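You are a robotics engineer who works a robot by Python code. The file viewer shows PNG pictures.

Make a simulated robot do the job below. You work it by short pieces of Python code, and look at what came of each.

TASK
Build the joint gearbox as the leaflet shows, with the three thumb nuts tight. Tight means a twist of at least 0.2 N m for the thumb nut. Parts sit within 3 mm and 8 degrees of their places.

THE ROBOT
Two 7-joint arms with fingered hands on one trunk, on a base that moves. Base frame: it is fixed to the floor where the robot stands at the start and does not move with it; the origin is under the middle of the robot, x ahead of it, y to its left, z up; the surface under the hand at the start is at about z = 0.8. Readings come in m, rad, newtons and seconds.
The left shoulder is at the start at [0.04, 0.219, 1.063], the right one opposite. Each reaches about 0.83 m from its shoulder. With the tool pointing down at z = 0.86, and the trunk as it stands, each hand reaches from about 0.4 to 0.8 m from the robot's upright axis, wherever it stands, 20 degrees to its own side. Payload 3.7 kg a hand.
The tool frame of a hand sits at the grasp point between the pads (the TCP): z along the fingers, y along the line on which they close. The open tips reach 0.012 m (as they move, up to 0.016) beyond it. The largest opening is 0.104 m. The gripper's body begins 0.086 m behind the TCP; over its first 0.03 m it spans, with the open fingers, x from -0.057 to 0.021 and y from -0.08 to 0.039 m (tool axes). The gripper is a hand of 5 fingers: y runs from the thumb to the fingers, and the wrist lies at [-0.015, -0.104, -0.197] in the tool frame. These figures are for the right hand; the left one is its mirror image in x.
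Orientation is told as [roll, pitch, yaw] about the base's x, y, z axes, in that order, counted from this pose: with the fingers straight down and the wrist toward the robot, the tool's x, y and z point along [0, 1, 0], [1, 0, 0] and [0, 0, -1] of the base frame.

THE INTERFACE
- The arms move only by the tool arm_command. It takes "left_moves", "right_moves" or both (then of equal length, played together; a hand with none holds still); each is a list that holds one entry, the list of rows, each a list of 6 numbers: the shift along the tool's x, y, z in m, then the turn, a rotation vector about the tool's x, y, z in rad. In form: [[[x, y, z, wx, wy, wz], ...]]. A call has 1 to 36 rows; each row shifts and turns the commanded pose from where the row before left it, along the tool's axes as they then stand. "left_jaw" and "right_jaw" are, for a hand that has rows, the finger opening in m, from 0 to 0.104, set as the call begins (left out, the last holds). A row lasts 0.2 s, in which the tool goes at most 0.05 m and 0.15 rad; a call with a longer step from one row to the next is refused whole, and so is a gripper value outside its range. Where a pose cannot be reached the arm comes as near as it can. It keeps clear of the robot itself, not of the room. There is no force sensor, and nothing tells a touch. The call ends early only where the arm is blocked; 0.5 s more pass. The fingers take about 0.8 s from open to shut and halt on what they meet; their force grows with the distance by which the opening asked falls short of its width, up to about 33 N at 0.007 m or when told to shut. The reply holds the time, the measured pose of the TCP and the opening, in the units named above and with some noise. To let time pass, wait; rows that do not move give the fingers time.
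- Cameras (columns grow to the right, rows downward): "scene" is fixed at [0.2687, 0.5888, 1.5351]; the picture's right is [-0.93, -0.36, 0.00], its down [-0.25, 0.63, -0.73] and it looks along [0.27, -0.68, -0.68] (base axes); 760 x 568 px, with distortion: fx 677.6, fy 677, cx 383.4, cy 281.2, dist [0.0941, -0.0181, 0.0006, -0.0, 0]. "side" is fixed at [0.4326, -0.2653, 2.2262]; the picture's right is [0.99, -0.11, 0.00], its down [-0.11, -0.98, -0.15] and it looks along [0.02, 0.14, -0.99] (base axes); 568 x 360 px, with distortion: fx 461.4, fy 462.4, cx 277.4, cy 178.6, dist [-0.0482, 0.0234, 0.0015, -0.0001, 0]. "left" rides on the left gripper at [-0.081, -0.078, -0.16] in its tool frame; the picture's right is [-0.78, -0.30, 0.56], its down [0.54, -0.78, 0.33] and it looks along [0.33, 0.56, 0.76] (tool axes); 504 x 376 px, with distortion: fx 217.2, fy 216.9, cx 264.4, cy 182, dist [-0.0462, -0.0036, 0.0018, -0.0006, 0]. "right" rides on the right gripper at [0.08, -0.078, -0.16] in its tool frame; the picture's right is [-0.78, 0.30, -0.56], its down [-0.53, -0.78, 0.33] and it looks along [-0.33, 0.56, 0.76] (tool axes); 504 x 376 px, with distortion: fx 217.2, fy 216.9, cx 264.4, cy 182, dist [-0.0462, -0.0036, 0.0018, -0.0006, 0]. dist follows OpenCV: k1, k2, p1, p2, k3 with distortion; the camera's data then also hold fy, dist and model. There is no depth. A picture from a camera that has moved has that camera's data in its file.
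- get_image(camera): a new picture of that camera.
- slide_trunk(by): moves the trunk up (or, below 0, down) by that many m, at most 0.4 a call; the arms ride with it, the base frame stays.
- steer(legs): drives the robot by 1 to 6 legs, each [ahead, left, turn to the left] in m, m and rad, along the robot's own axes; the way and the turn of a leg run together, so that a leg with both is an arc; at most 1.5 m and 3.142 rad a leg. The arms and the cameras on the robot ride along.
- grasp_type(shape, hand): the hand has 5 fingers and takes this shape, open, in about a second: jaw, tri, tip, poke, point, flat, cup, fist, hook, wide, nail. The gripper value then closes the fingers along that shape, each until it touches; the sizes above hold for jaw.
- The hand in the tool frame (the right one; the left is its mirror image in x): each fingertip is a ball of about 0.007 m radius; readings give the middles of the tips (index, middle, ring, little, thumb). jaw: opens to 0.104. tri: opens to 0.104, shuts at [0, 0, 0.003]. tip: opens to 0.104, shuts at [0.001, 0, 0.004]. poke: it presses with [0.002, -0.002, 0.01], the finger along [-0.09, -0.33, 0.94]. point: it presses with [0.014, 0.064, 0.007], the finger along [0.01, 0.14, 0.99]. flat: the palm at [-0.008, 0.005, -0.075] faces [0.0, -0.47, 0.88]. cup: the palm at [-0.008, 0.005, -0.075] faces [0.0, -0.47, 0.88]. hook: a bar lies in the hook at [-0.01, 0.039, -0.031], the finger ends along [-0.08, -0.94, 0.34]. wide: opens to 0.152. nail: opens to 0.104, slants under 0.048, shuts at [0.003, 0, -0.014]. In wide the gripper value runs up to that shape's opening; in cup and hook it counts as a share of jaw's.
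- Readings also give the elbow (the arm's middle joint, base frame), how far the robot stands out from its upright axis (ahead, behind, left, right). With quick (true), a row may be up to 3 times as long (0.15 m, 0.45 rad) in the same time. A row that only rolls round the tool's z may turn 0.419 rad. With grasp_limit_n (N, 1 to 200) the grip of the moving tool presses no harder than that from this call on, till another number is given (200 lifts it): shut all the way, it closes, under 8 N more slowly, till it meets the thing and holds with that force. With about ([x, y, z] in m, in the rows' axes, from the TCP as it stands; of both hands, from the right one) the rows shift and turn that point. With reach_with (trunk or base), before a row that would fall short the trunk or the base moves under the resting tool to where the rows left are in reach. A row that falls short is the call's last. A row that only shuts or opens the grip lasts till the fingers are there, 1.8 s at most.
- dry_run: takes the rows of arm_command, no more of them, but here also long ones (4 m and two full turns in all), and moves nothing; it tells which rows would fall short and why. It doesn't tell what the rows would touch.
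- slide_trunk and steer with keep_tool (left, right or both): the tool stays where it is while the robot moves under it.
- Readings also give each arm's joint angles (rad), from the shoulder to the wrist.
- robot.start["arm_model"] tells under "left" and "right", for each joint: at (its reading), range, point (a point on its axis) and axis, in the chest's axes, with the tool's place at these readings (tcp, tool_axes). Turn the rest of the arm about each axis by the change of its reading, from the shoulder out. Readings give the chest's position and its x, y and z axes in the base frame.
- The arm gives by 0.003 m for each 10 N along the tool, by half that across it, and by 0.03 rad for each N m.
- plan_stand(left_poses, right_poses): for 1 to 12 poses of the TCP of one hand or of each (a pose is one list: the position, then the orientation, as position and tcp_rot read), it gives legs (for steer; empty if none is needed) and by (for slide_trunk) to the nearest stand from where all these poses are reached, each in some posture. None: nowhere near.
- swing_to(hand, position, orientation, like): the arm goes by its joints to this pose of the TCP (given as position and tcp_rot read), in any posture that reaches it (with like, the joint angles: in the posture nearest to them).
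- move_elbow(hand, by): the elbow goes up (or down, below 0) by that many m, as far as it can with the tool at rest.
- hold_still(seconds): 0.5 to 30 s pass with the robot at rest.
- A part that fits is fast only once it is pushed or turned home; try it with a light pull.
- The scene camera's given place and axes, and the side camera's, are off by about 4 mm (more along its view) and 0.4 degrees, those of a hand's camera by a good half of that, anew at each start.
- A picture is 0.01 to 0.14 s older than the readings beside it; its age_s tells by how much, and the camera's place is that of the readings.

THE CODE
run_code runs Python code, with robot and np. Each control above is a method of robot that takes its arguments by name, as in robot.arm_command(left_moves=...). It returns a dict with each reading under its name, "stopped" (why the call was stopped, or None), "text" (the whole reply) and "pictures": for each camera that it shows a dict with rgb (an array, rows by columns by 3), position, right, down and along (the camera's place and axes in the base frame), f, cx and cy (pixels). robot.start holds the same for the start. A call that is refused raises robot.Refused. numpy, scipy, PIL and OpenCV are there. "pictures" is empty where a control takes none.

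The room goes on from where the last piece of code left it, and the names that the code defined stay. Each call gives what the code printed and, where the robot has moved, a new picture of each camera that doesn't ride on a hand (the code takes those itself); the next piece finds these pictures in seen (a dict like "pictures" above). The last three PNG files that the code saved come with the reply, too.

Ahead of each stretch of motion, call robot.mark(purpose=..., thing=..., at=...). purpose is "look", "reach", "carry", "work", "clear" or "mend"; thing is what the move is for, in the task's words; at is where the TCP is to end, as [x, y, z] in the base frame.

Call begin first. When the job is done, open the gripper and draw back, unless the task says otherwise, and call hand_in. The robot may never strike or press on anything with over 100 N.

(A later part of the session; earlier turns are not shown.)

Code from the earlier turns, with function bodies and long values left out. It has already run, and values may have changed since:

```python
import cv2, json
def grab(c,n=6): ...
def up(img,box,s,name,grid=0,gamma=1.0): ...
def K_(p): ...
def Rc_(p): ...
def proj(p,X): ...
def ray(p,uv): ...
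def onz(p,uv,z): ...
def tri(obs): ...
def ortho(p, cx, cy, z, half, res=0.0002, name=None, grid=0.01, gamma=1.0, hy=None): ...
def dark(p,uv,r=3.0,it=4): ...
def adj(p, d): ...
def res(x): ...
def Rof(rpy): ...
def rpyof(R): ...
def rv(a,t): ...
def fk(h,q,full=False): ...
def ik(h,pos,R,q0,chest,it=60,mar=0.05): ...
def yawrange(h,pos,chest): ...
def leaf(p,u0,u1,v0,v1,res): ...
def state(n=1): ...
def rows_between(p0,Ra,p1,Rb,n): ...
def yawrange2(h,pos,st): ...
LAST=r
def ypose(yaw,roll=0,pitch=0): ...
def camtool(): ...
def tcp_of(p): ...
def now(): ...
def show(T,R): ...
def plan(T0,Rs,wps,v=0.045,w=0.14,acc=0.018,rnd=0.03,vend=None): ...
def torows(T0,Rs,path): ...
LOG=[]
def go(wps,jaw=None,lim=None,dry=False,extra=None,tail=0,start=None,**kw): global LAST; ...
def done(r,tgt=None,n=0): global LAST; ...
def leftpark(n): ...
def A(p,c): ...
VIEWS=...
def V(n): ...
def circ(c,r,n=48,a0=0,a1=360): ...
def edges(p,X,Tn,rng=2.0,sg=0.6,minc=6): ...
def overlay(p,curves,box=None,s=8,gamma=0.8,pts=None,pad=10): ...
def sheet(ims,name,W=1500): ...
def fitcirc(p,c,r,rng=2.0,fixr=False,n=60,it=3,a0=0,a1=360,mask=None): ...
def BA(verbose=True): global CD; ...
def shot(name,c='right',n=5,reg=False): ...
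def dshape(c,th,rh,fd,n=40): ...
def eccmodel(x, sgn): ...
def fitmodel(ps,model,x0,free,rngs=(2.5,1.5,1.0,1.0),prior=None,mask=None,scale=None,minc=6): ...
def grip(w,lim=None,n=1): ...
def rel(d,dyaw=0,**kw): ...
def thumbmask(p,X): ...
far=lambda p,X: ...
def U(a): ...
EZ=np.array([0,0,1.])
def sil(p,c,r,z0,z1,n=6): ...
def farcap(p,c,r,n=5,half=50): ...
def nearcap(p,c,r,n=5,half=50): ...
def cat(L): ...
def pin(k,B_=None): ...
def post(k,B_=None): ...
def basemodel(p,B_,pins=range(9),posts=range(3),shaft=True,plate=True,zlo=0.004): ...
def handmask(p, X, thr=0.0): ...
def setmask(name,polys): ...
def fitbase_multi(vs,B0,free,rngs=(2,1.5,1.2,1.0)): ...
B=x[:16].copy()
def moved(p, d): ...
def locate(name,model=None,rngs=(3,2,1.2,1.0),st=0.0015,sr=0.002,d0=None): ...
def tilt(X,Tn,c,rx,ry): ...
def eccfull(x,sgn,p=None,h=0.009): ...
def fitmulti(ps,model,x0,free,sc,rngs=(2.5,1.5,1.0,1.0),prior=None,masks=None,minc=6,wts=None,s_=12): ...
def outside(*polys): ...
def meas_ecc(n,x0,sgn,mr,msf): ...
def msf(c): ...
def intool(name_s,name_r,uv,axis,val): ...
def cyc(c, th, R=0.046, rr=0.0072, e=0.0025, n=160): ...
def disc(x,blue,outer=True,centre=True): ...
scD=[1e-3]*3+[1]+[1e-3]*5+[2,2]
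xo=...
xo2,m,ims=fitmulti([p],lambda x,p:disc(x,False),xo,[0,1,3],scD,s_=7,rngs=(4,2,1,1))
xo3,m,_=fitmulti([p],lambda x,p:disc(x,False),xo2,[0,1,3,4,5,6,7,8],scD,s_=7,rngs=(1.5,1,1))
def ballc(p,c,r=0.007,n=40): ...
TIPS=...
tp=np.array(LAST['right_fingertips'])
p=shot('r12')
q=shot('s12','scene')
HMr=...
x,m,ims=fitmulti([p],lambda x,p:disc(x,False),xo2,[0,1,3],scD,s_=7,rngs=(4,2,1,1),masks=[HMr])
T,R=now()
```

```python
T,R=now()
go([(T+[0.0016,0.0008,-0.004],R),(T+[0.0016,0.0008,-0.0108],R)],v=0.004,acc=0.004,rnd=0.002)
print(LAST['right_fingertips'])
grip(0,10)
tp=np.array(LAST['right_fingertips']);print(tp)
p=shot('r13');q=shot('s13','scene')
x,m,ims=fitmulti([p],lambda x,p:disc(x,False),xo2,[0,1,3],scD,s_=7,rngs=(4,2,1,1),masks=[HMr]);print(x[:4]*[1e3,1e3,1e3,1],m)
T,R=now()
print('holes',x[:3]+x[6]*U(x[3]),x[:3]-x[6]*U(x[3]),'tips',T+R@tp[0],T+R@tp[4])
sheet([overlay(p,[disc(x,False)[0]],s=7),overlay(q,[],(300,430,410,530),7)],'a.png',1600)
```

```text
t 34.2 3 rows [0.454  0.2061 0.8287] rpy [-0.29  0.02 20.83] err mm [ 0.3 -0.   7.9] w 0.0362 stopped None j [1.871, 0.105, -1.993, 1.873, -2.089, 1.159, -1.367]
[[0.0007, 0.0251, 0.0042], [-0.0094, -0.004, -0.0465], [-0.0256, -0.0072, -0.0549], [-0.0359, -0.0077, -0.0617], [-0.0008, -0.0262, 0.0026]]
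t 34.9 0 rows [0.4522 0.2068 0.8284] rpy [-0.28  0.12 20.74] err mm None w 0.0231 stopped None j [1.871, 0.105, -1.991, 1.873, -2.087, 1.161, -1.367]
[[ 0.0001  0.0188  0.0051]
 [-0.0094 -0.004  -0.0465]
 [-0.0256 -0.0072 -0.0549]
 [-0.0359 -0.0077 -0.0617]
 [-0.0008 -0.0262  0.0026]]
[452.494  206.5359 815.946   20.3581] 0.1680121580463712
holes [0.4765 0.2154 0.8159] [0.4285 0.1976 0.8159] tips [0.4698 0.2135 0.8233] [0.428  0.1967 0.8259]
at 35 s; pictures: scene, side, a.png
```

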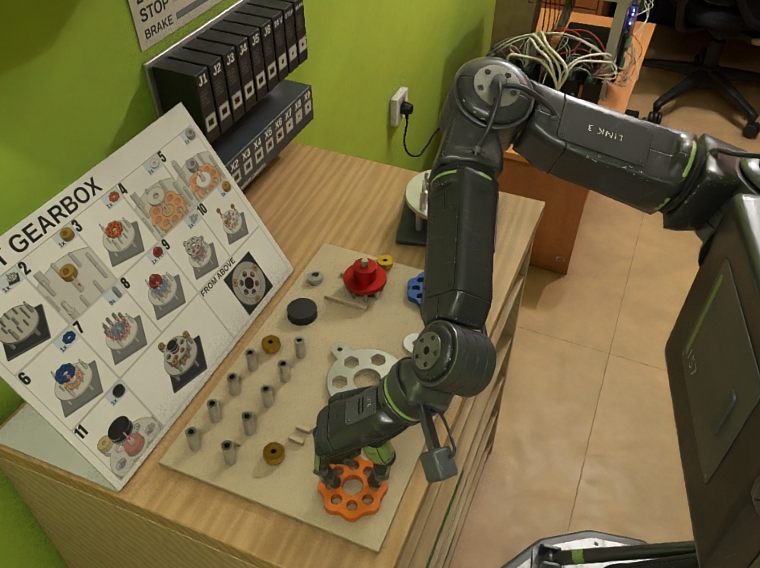

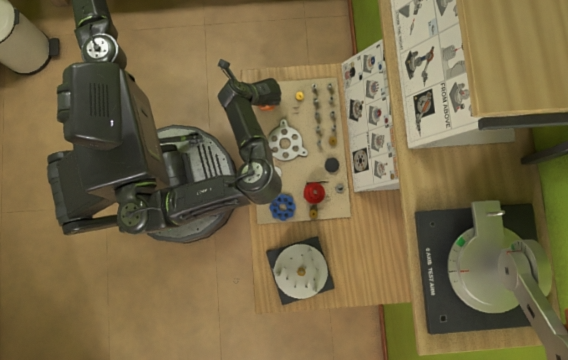

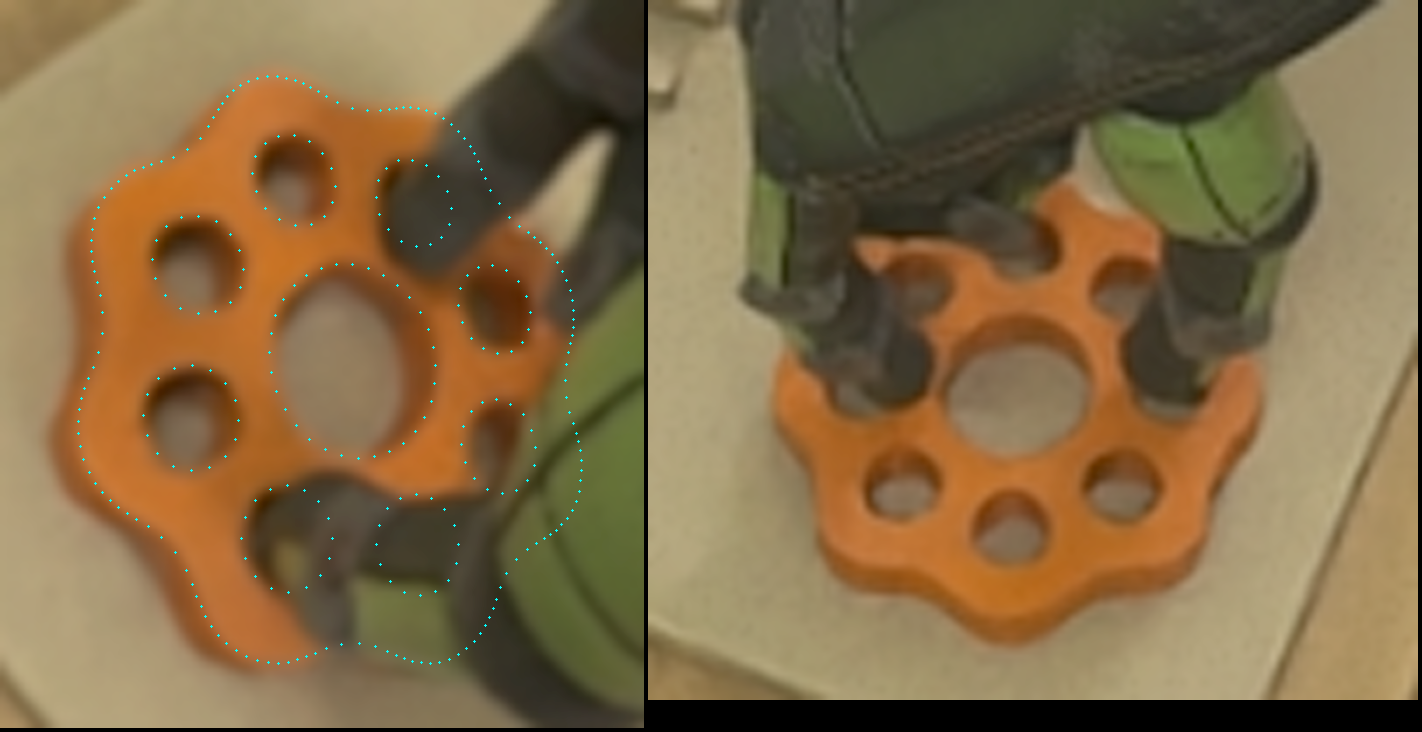

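```python
robot.mark(purpose='mend',thing='orange disc',at=[0.452,0.206,0.838])
T,R=now()
go([(T+[0,0,0.009],R)],start=(T+[0,0,-0.0076],R),v=0.01,acc=0.008)
# antipodal pairs on the rim, in the disc's frame (valley at 0)
Xr,Tr=cyc(np.zeros(3),0,0.046,0.00765,0.00228,1440);Nr=np.c_[Tr[:,1],-Tr[:,0],0*Tr[:,0]];ang=np.degrees(np.arctan2(Xr[:,1],Xr[:,0]))
I=np.where((ang>-35)&(ang<-10))[0];J=np.where(np.abs(np.abs(ang)-180)<12)[0];best=[]
for i in I:
    for j in J:
        d=Xr[i]-Xr[j];d/=np.linalg.norm(d);best.append((np.linalg.norm(Nr[i]-d)+np.linalg.norm(Nr[j]+d),i,j))
e,i,j=min(best);d=Xr[i]-Xr[j];print(e,ang[i],ang[j],Xr[i],Xr[j],np.linalg.norm(d),np.degrees(np.arctan2(d[1],d[0])))
GI,GT=Xr[i]+0.0065*Nr[i],Xr[j]+0.0075*Nr[j];GM=(GI+GT)/2;GA=np.degrees(np.arctan2(d[1],d[0]));print(GI,GT,GM,GA)
pins_=np.array([0.046*U(40*k) for k in range(9)])
for nm,c in [('index',GI+[0.0025,0,0]),('thumb',GT+[0.0025,0,0])]: print(nm,np.sort(np.linalg.norm(pins_-c,axis=1))[:2])
```

```text
t 36.0 3 rows [0.4549 0.2061 0.8371] rpy [-0.36 -0.21 20.7 ] err mm [ 2.7 -0.6 -0.3] w 0.0209 stopped None j [1.89, 0.113, -1.979, 1.88, -2.072, 1.168, -1.377]
0.005751004879959536 -18.551825338164377 -177.1607994325597 [ 0.0383 -0.0128  0.    ] [-0.0362 -0.0018  0.    ] 0.07530238984363663 -8.441042449750153
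[ 0.0447 -0.0138  0.    ] [-0.0436 -0.0007  0.    ] [ 0.0005 -0.0073  0.    ] -8.441042449750153
index [0.0139 0.0198]
thumb [0.0152 0.0166]
at 36 s; pictures: scene, side
```

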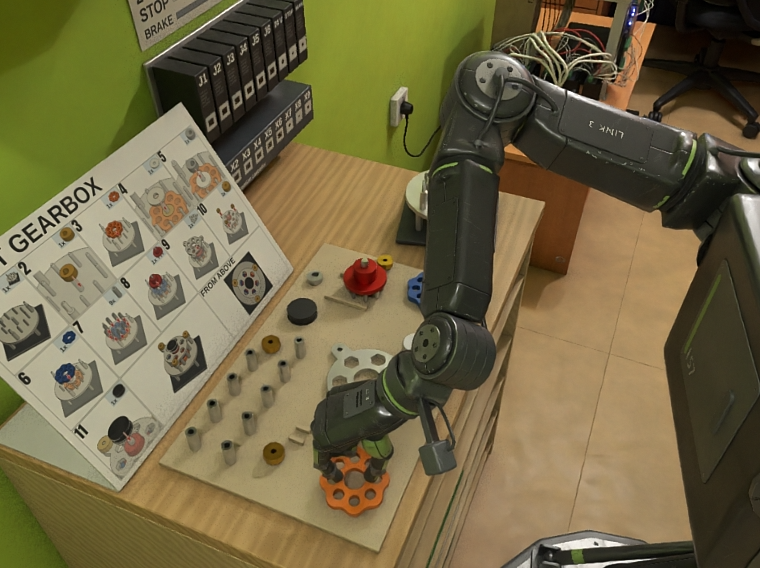

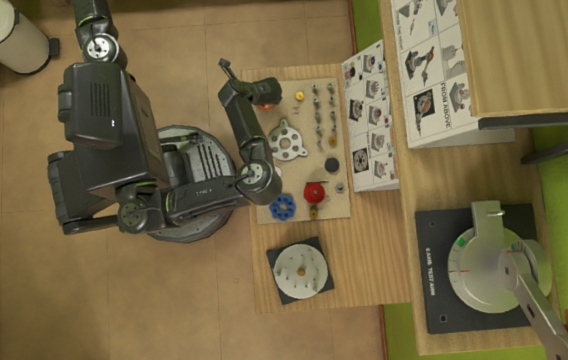

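```python
print(LAST['right_fingertips'],LOG[-2]['right_fingertips'])
p=shot('r14');q=shot('s14','scene')
x0=x.copy();x0[:3]+=[0.002,-0.0005,0.008]
x,m,ims=fitmulti([p,q],lambda x,p:disc(x,False),x0,[0,1,2,3,9,10],scD,s_=7,rngs=(4,3,2,1,1),masks=[HMr,outside([(300,400),(410,400),(400,478),(380,484),(366,484),(366,468),(345,468),(345,486),(325,486),(300,470)])]);print(x*[1e3,1e3,1e3,1,1e3,1e3,1e3,1e3,1e3,1,1],m)
sheet(ims+[overlay(q,[],(300,430,410,530),7),overlay(V('s13'),[],(300,430,410,530),7)],'a.png',1600)
```

```text
[[-0.0002, 0.0149, 0.0031], [-0.0092, -0.0031, -0.055], [-0.0244, -0.0066, -0.0623], [-0.0356, -0.0075, -0.0682], [-0.0001, -0.0227, 0.0031]] [[0.0001, 0.0188, 0.0051], [-0.0094, -0.004, -0.0465], [-0.0256, -0.0072, -0.0549], [-0.0359, -0.0077, -0.0617], [-0.0008, -0.0262, 0.0026]]
[450.0734 204.6971 826.2702  22.7126   7.6728   2.2803  25.5938   6.4498  13.0404  -8.3885  -5.7721] 0.19985656912046507
at 36 s; pictures: a.png
```

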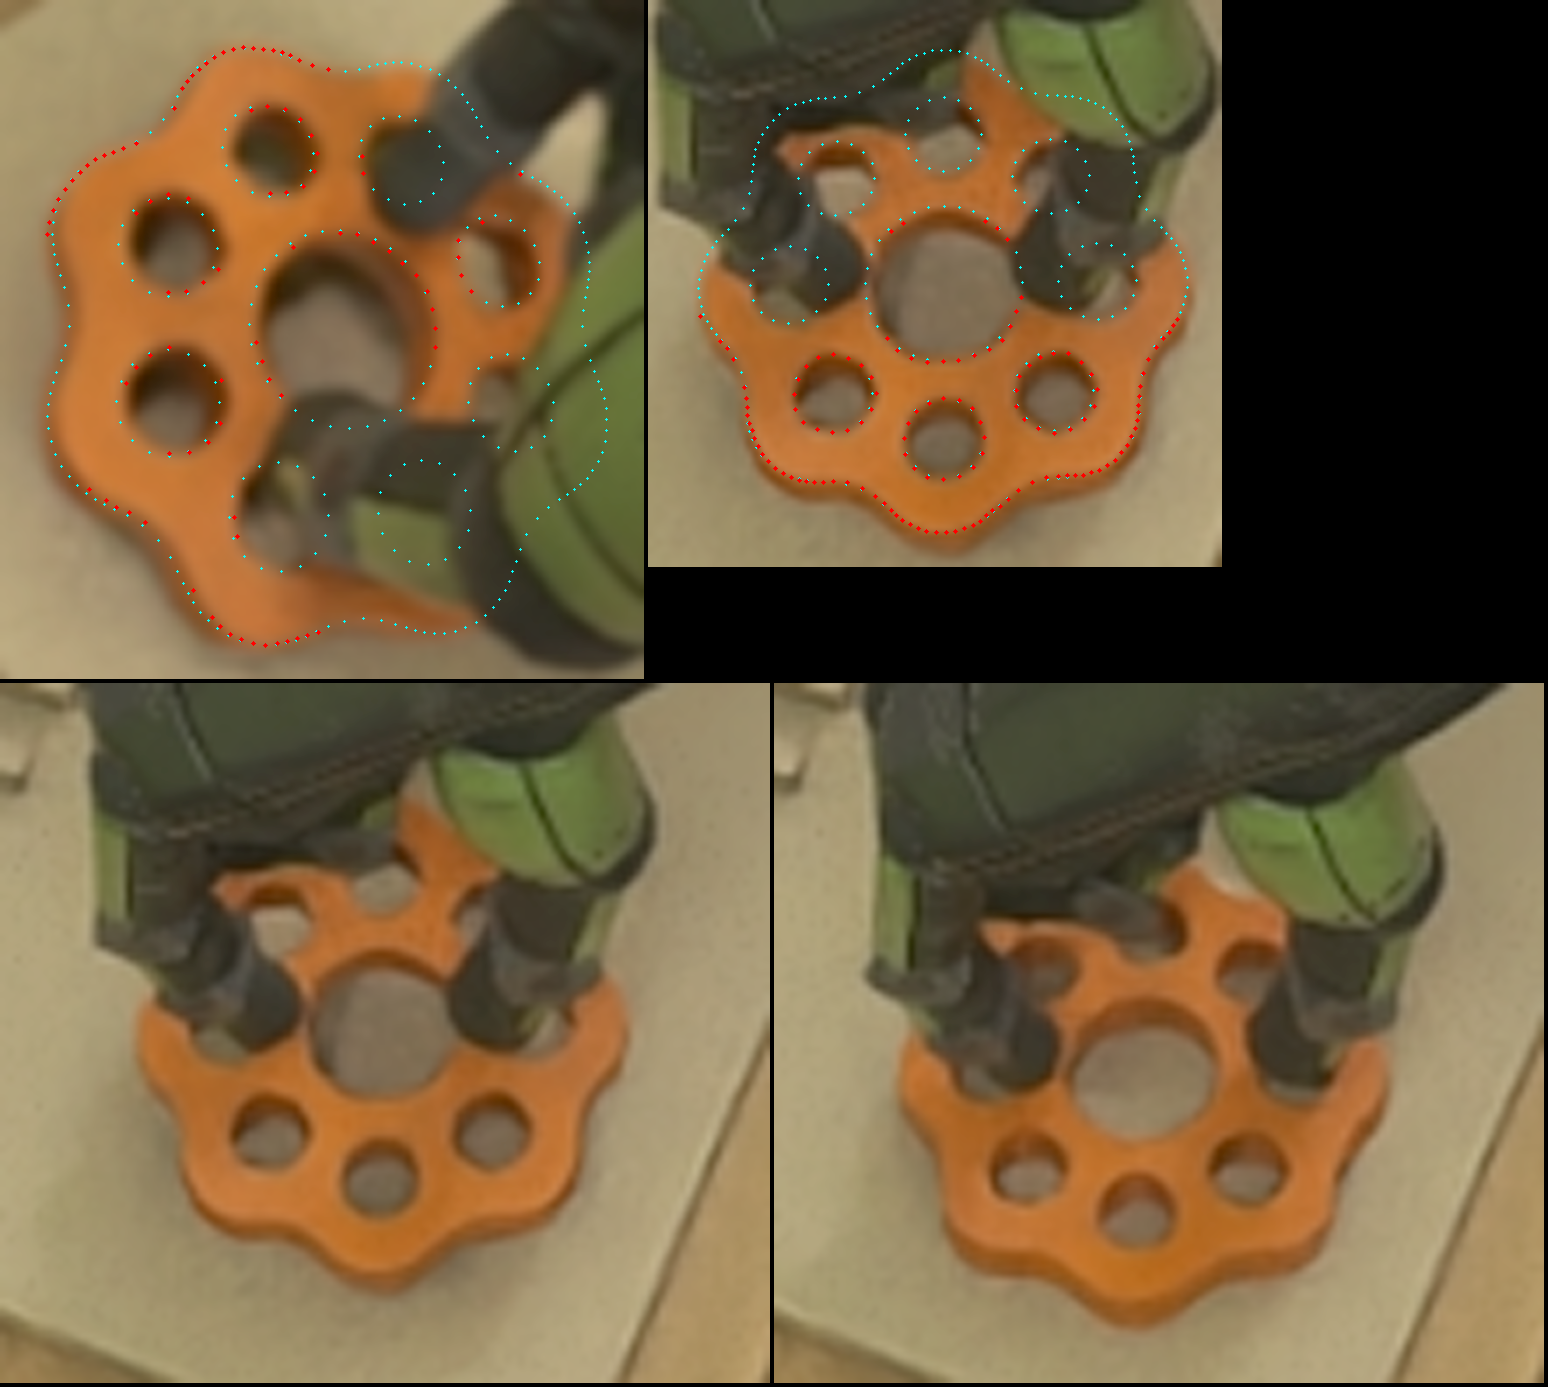

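```python
robot.mark(purpose='mend',thing='orange disc',at=[0.454,0.206,0.829])
rel([0,0,-0.0082],v=0.004,acc=0.004)
grip(0.035)
rel([0,0,0.009],v=0.006,acc=0.005)
p=shot('r15');q=shot('s15','scene')
x,m,ims=fitmulti([p],lambda x,p:disc(x,False),xo2,[0,1,3],scD,s_=7,rngs=(5,3,2,1,1),masks=[HMr]);print(x[:4]*[1e3,1e3,1e3,1],m)
sheet(ims+[overlay(q,[],(300,430,410,530),7)],'a.png',1600)
```

```text
t 36.9 3 rows [0.4544 0.2051 0.8289] rpy [-0.31 -0.08 20.8 ] err mm [-0.5 -1.   0. ] w 0.0209 stopped None j [1.876, 0.11, -1.991, 1.88, -2.091, 1.164, -1.367]
t 38.2 0 rows [0.4546 0.2052 0.8292] rpy [-0.33 -0.12 20.8 ] err mm None w 0.0355 stopped None j [1.876, 0.11, -1.991, 1.88, -2.091, 1.164, -1.367]
t 39.1 2 rows [0.4548 0.2053 0.8385] rpy [-0.42 -0.27 20.66] err mm [0.3 0.1 0.2] w 0.0355 stopped None j [1.894, 0.113, -1.976, 1.88, -2.066, 1.171, -1.381]
[452.9836 202.6243 815.946   22.2953] 0.14337227773052283
at 39 s; pictures: scene, side, a.png
```

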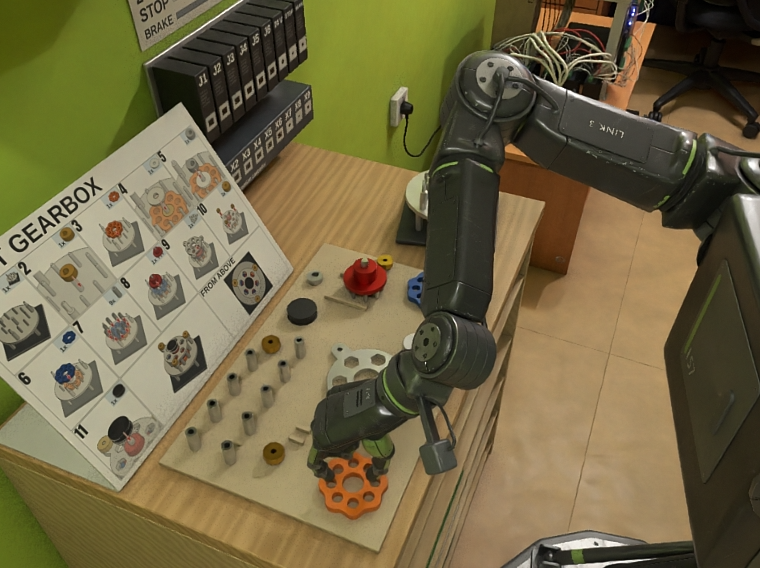

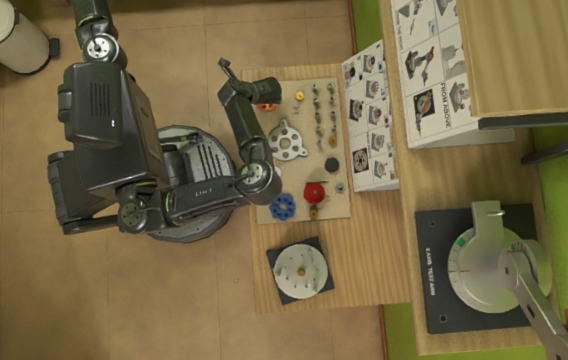

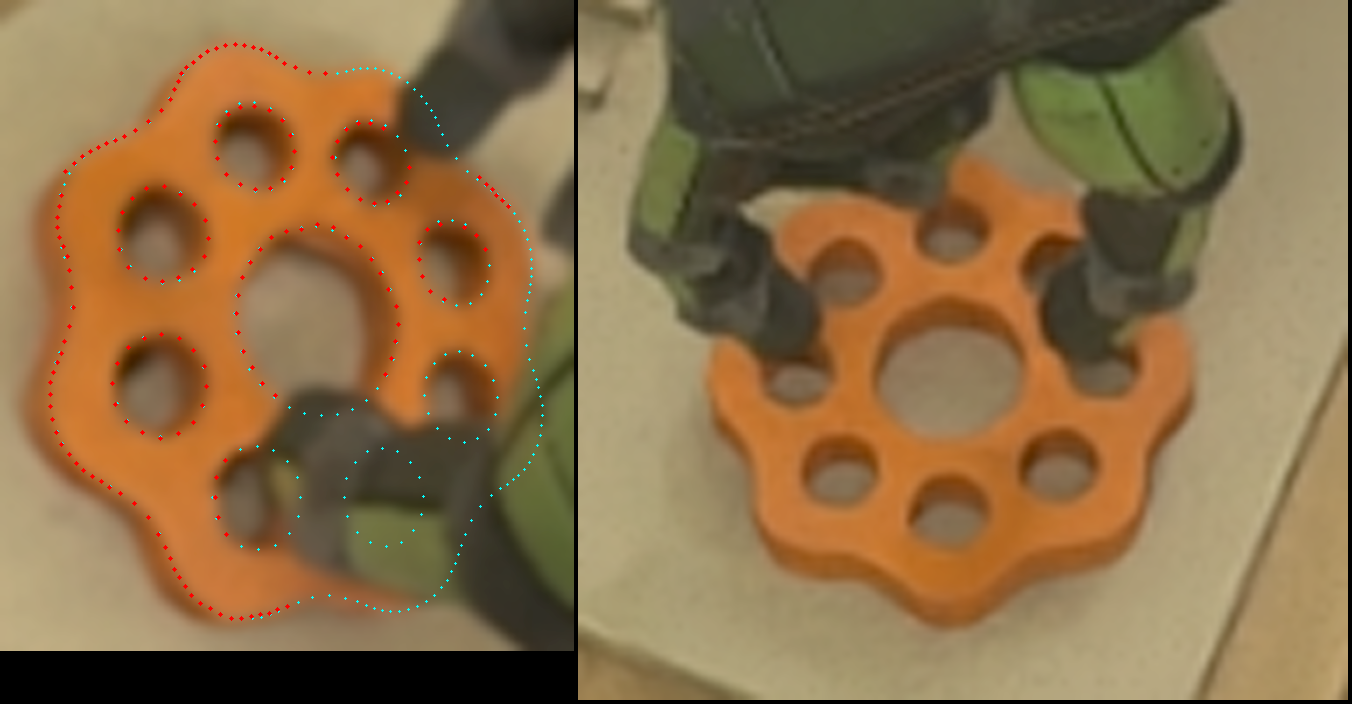

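```python
psi=x[3]-22.5; gm=x[:3]+rv([0,0,1],np.radians(psi))@GM; gy=psi+GA; print(gm,gy)
robot.mark(purpose='reach',thing='orange disc',at=[float(gm[0]),float(gm[1]),0.8205])
go([((gm[0]+0.0006,gm[1],0.837),gy),((gm[0]+0.0006,gm[1],0.8205),gy)],jaw=0.087,v=0.008,w=0.11,acc=0.005,rnd=0.004)
tp=np.array(LAST['right_fingertips']);print(tp)
p=shot('r16');q=shot('s16','scene')
HMw=outside([(266,150),(330,100),(504,100),(504,376),(330,376),(228,305),(222,275),(262,248),(280,205)])
x,m,ims=fitmulti([p],lambda x,p:disc(x,False),x,[0,1,3],scD,s_=7,rngs=(4,2,1,1),masks=[HMw]);print(x[:4]*[1e3,1e3,1e3,1],m)
T,R=now();Rz=rv([0,0,1],np.radians(x[3]-22.5))
print('tips in the disc frame',Rz.T@(T+R@tp[0]-x[:3]),Rz.T@(T+R@tp[4]-x[:3]),'want',GI,GT)
sheet([overlay(p,[disc(x,False)[0],ballc(p,T+R@tp[0],0.0062),ballc(p,T+R@tp[4],0.0078)],s=6),overlay(q,[],(295,420,415,530),7)],'a.png',1600)
```

```text
[0.4535 0.1954 0.8159] -8.645779138245285
t 41.1 8 rows [0.4527 0.1948 0.8206] rpy [-0.06  0.25 -8.79] err mm [-1.4 -0.6  0.1] w 0.0878 stopped None j [1.841, -0.023, -1.97, 1.768, -1.939, 1.461, -0.963]
[[-0.0003  0.0503  0.0034]
 [-0.0085 -0.0038 -0.0471]
 [-0.0244 -0.0064 -0.0552]
 [-0.036  -0.0087 -0.0632]
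 [ 0.0002 -0.0526  0.003 ]]
[452.0355 202.4171 815.946   22.7708] 0.14896740192479715
tips in the disc frame [ 0.0503 -0.0159  0.0011] [-0.0513  0.0008  0.0019] want [ 0.0447 -0.0138  0.    ] [-0.0436 -0.0007  0.    ]
at 41 s; pictures: scene, side, a.png
```

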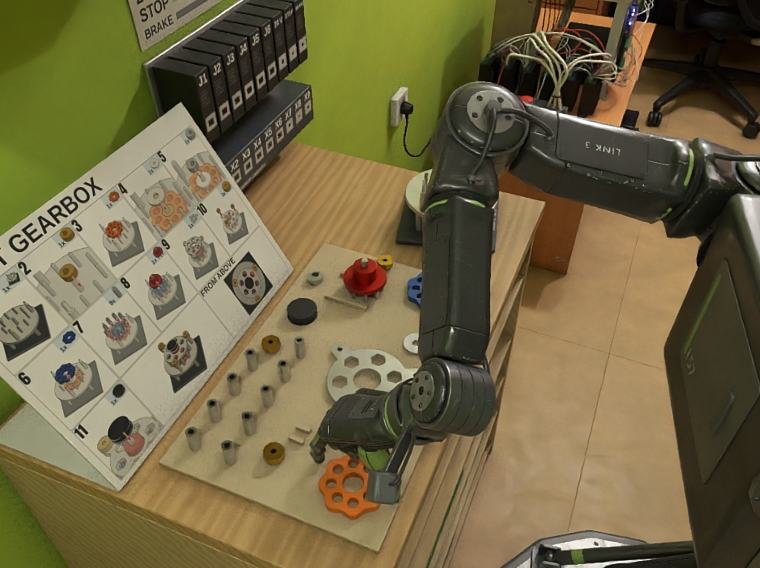

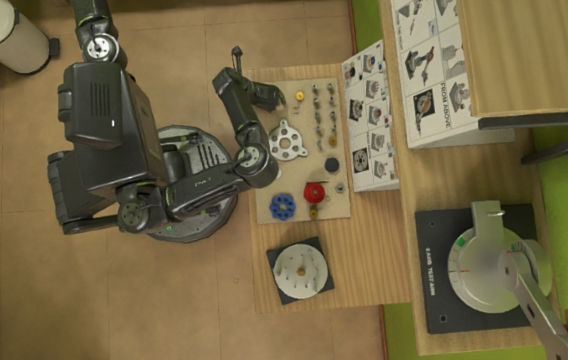

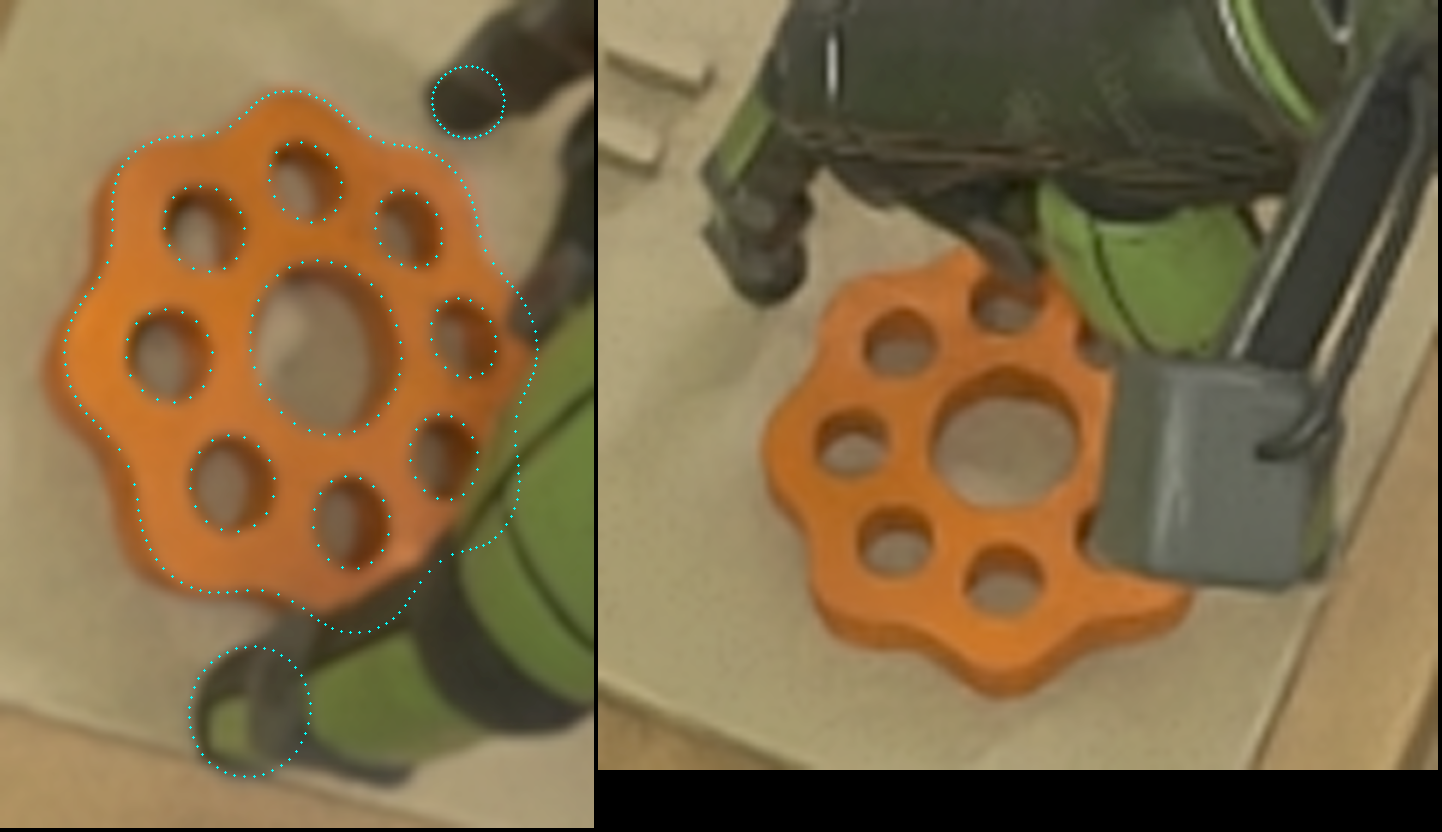

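```python
rel([0.0007,0.0002,-0.0022])
grip(0,18)
tp=np.array(LAST['right_fingertips']);print(tp)
p=shot('r17');q=shot('s17','scene')
x,m,ims=fitmulti([p],lambda x,p:disc(x,False),x,[0,1,3,9,10],scD,s_=7,rngs=(4,2,1,1),masks=[HMw]);print(x*[1e3,1e3,1e3,1,1e3,1e3,1e3,1e3,1e3,1,1],m)
T,R=now();Rz=rv([0,0,1],np.radians(x[3]-22.5))
print('tips in the disc frame',Rz.T@(T+R@tp[0]-x[:3]),Rz.T@(T+R@tp[4]-x[:3]),'want',GI,GT)
sheet([overlay(p,[disc(x,False)[0],ballc(p,T+R@tp[0],0.0062),ballc(p,T+R@tp[4],0.0078)],s=6),overlay(q,[],(295,420,415,530),7)],'a.png',1600)
```

```text
t 41.5 1 rows [0.4546 0.1949 0.8182] rpy [ 0.09  0.17 -8.79] err mm [ 1.2 -0.1 -0.2] w 0.0878 stopped None j [1.838, -0.023, -1.976, 1.765, -1.944, 1.457, -0.965]
t 43.0 0 rows [0.4544 0.1948 0.8182] rpy [ 0.08  0.17 -8.78] err mm None w 0.0685 stopped None j [1.838, -0.023, -1.976, 1.765, -1.944, 1.457, -0.963]
[[-0.001   0.0415  0.0035]
 [-0.0096 -0.0029 -0.0532]
 [-0.0251 -0.0063 -0.0608]
 [-0.0361 -0.0089 -0.0658]
 [ 0.0004 -0.0427  0.0022]]
[453.7988 202.4463 815.946   23.0933   7.6728   2.2803  25.5938   6.4498  13.0404  -1.0467   0.1832] 0.15452656509135265
tips in the disc frame [ 0.0413 -0.0154 -0.0013] [-0.0415 -0.0003  0.0002] want [ 0.0447 -0.0138  0.    ] [-0.0436 -0.0007  0.    ]
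at 43 s; pictures: scene, side, a.png
```

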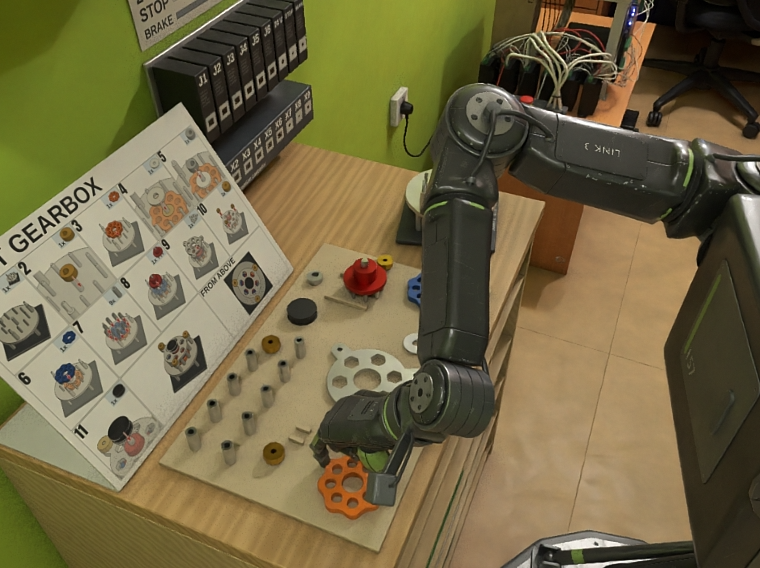

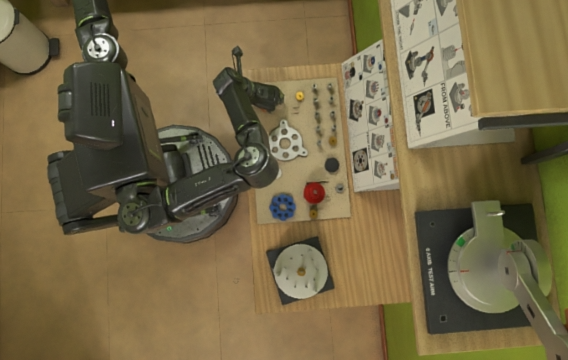

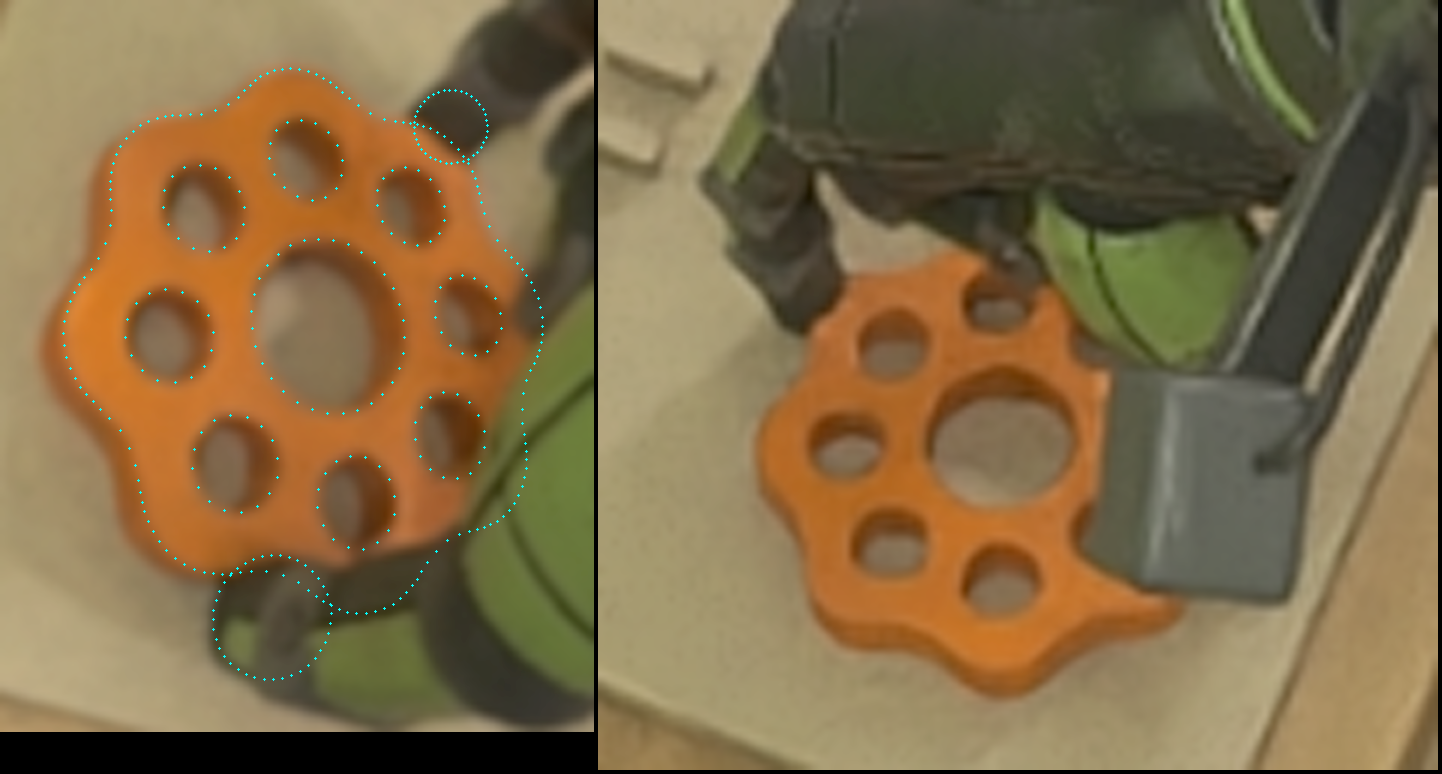

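```python
robot.mark(purpose='carry',thing='orange disc',at=[0.49,-0.341,0.925])
rel([0,0,0.02],v=0.008,acc=0.005)
tp=np.array(LAST['right_fingertips']);print(tp[[0,4]])
p=shot('r18')
x0=x.copy();x0[2]+=0.02
x,m,ims=fitmulti([p],lambda x,p:disc(x,False),x0,[0,1,2,3,9,10],scD,s_=7,rngs=(4,2,1,1),masks=[HMw]);print(x*[1e3,1e3,1e3,1,1e3,1e3,1e3,1e3,1e3,1,1],m)
T,R=now();print(R.T@(x[:3]-T))
sheet(ims,'a.png',1600)
```

```text
t 44.2 4 rows [0.4543 0.1967 0.8387] rpy [ 0.03  0.25 -8.78] err mm [-0.1  1.9  0.5] w 0.0693 stopped None j [1.873, -0.01, -1.943, 1.77, -1.908, 1.475, -0.991]
[[ 0.0011  0.0413  0.0035]
 [-0.001  -0.0434  0.0033]]
[452.6121 204.6562 837.2984  25.145    7.6728   2.2803  25.5938   6.4498  13.0404  -1.0163   0.8965] 0.132762214501805
[ 0.0076 -0.0029  0.0014]
at 44 s; pictures: scene, side, a.png
```

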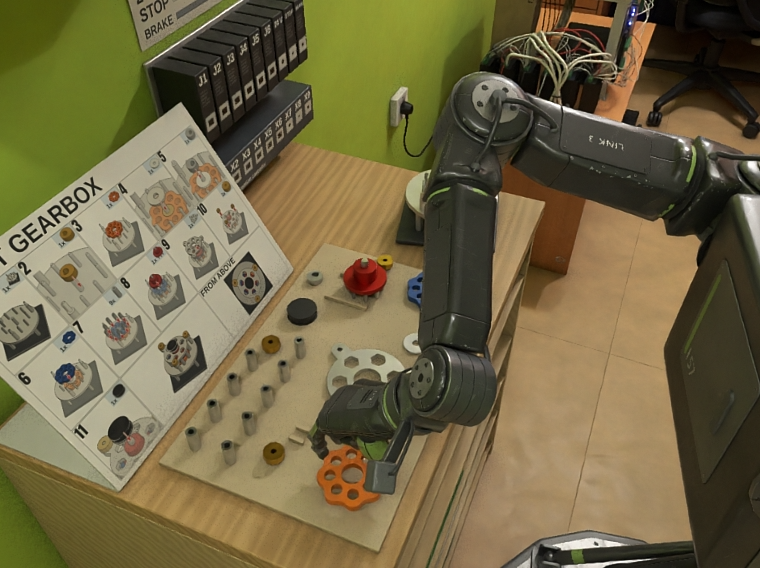

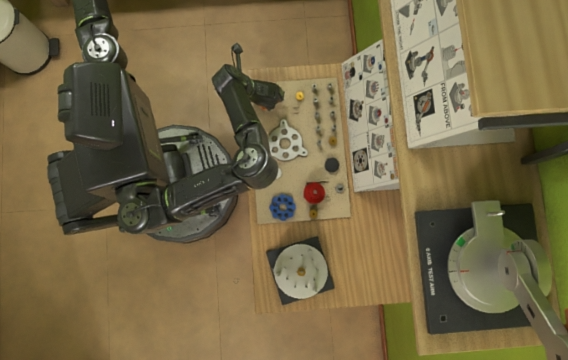

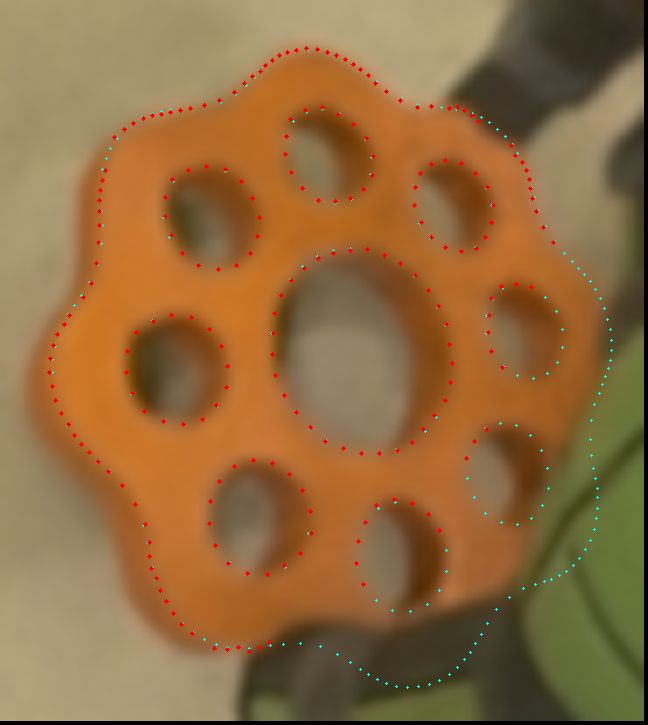

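```python
INH=R.T@(x[:3]-T); dyaw=(B[3]+22.5)-x[3]; Rt=rv([0,0,1],np.radians(dyaw))@R; yt=np.degrees(rpyof(Rt))[2]; Rt=ypose(yt)
CO=B[:3]+0.0025*U(B[3])
tg=np.r_[CO[:2],0.9045]-Rt@INH; print(tg,yt)
robot.mark(purpose='carry',thing='orange disc',at=[float(v) for v in tg])
go([((T[0]+0.005,T[1]-0.02,0.90),-12),((0.48,-0.15,0.95),-60),((tg[0],tg[1],0.95),yt),(tg,yt)],v=0.04,w=0.12,acc=0.012)
p=shot('r19');q=shot('s19','scene')
sheet([overlay(p,[basemodel(p,B)[0]],(130,110,340,340),4),overlay(q,[],(400,130,510,230),7)],'a.png',1700)
```

```text
[ 0.4899 -0.3424  0.9059] -89.81237098720283
t 48.7 18 rows [ 0.4874 -0.3429  0.9063] rpy [ -0.02   0.02 -89.72] err mm [-2.5 -0.5  0.4] w 0.0673 stopped None j [2.253, 1.279, -2.231, 1.93, -1.892, 1.939, -0.897]
at 49 s; pictures: scene, side, a.png
```

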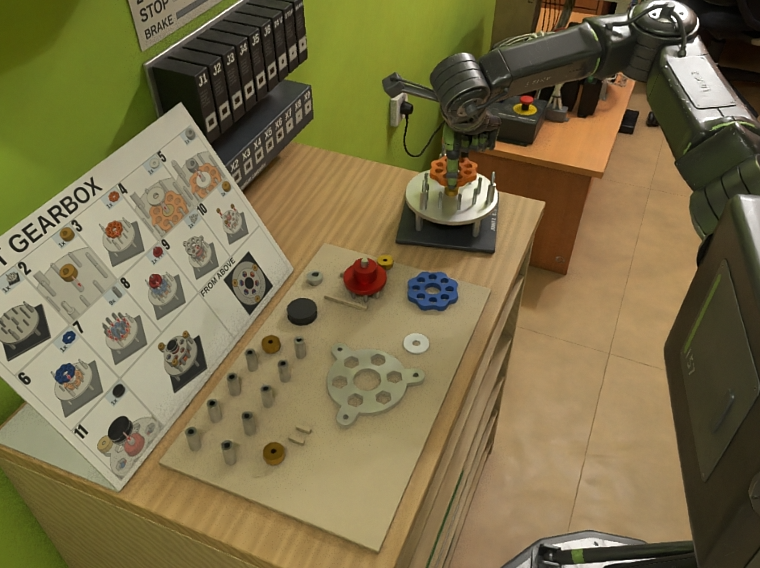

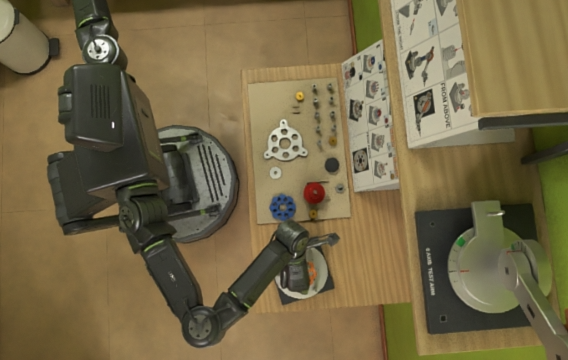

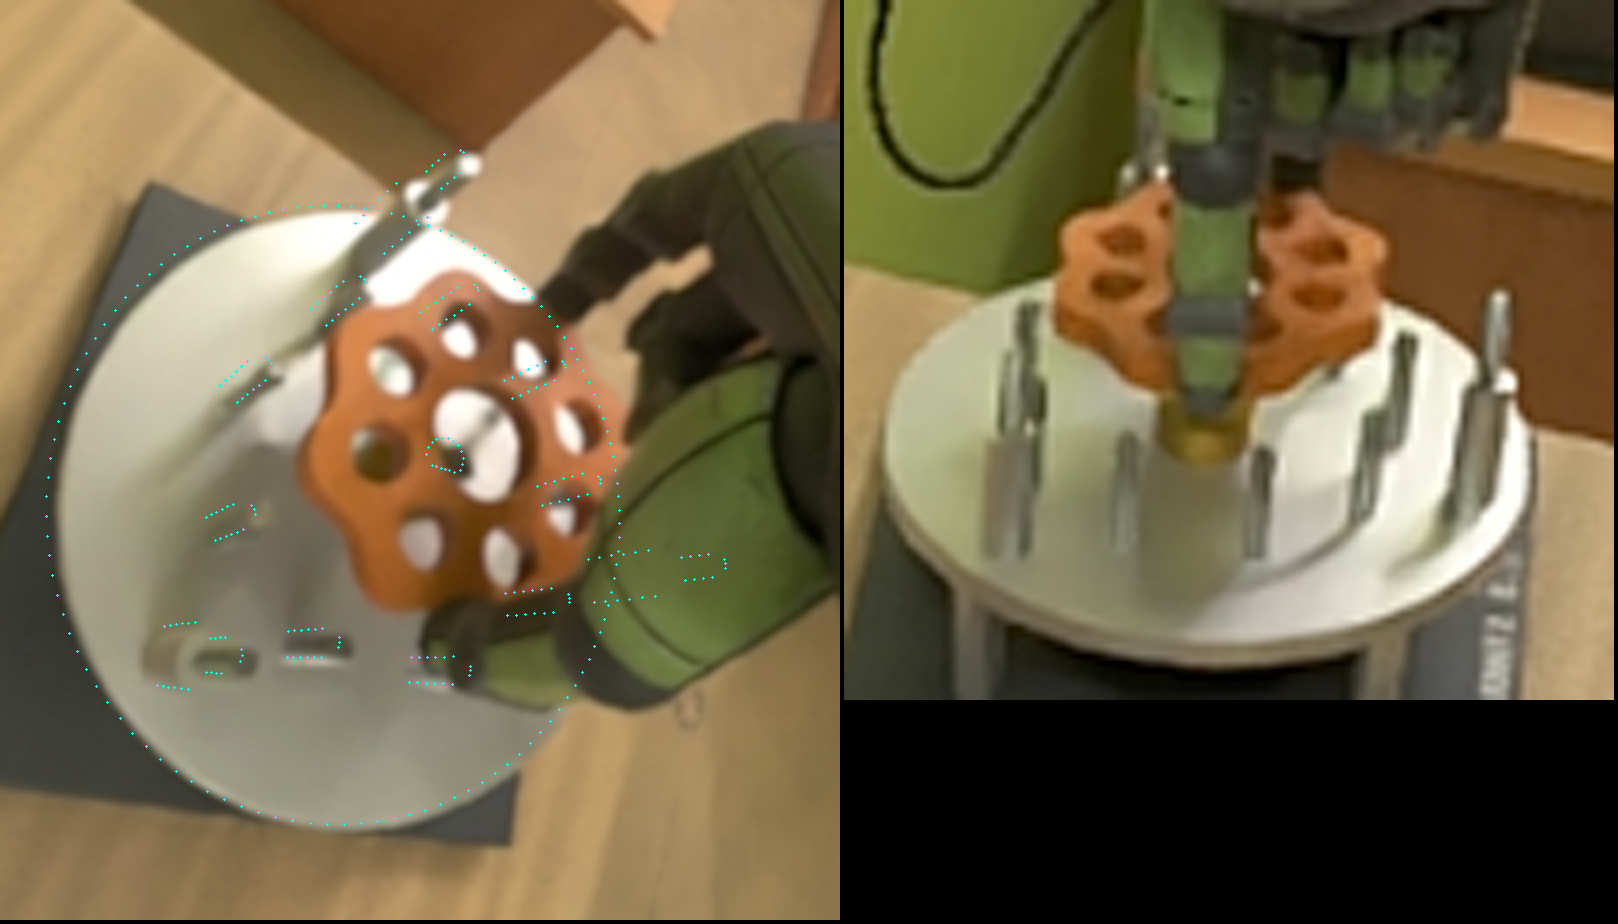

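```python
def colormask(name,fn,dil=2):
    p=VIEWS[name][0];m=fn(p['rgb'].astype(float)).astype(np.uint8);m=cv2.dilate(m,np.ones((2*dil+1,2*dil+1),np.uint8));p['_c']['hm']=p['_c'].get('hm',False)|(m>0)
HW=[(259,182),(300,143),(330,135),(504,135),(504,376),(330,376),(290,291),(262,290),(232,282),(232,262),(262,250),(284,225),(284,195)]
setmask('r19',[HW,[(202,225),(210,186),(245,175),(276,188),(290,215),(275,258),(225,266),(212,245)]])
q19=locate('r19',lambda p:basemodel(p,B,shaft=False),rngs=(5,4,3,2,1.2,1),st=0.003)
mds=outside([(446,120),(510,120),(510,151),(469,151),(469,159),(459.5,159),(459.5,190),(446,190)])
def meas_disc(q,sv,x0,blue,mh=None,ms=None,free=(0,1,2,3,9,10),rngs=(4,3,2,1,1)):
    x,m,ims=fitmulti([q,sv],lambda x,p:disc(x,blue),x0,free,scD,s_=7,rngs=rngs,masks=[mh or HMw,ms or mds])
    C=B[:3]+(-1 if blue else 1)*0.0025*U(B[3])
    print('disc off mm',np.round((x[:3]-C)*1e3,2),'yaw off',round((x[3]-B[3])%45-22.5,2),'tilt',np.round(x[9:],1),'med',round(m,2));return x,ims
T,R=now();x0=x.copy();x0[:3]=T+R@INH+q19['d'][:3];x0[3]=B[3]+22.5;x0[9:]=0
x,ims=meas_disc(q19,V('s19'),x0,False)
x1,m,_=fitmulti([q19],lambda x,p:disc(x,False),x,[0,1,2,3,9,10],scD,masks=[HMw],rngs=(1.5,1,1));print('hand only',(x1[:3]-CO)*1e3,x1[9:],x1[3])
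sheet(ims+[q19['fitimg']()],'a.png',1700)
```

```text
r19 shift mm [ 2.98 -0.23 -0.46] turn deg [0.04 0.02 0.18] med 0.25 n 154
disc off mm [ 0.47 -0.68 47.45] yaw off 0.81 tilt [0.5 2.1] med 0.21
hand only [ 0.3389 -0.8979 46.8426] [1.0046 2.5321] -55.44619676982176
at 49 s; pictures: a.png
```

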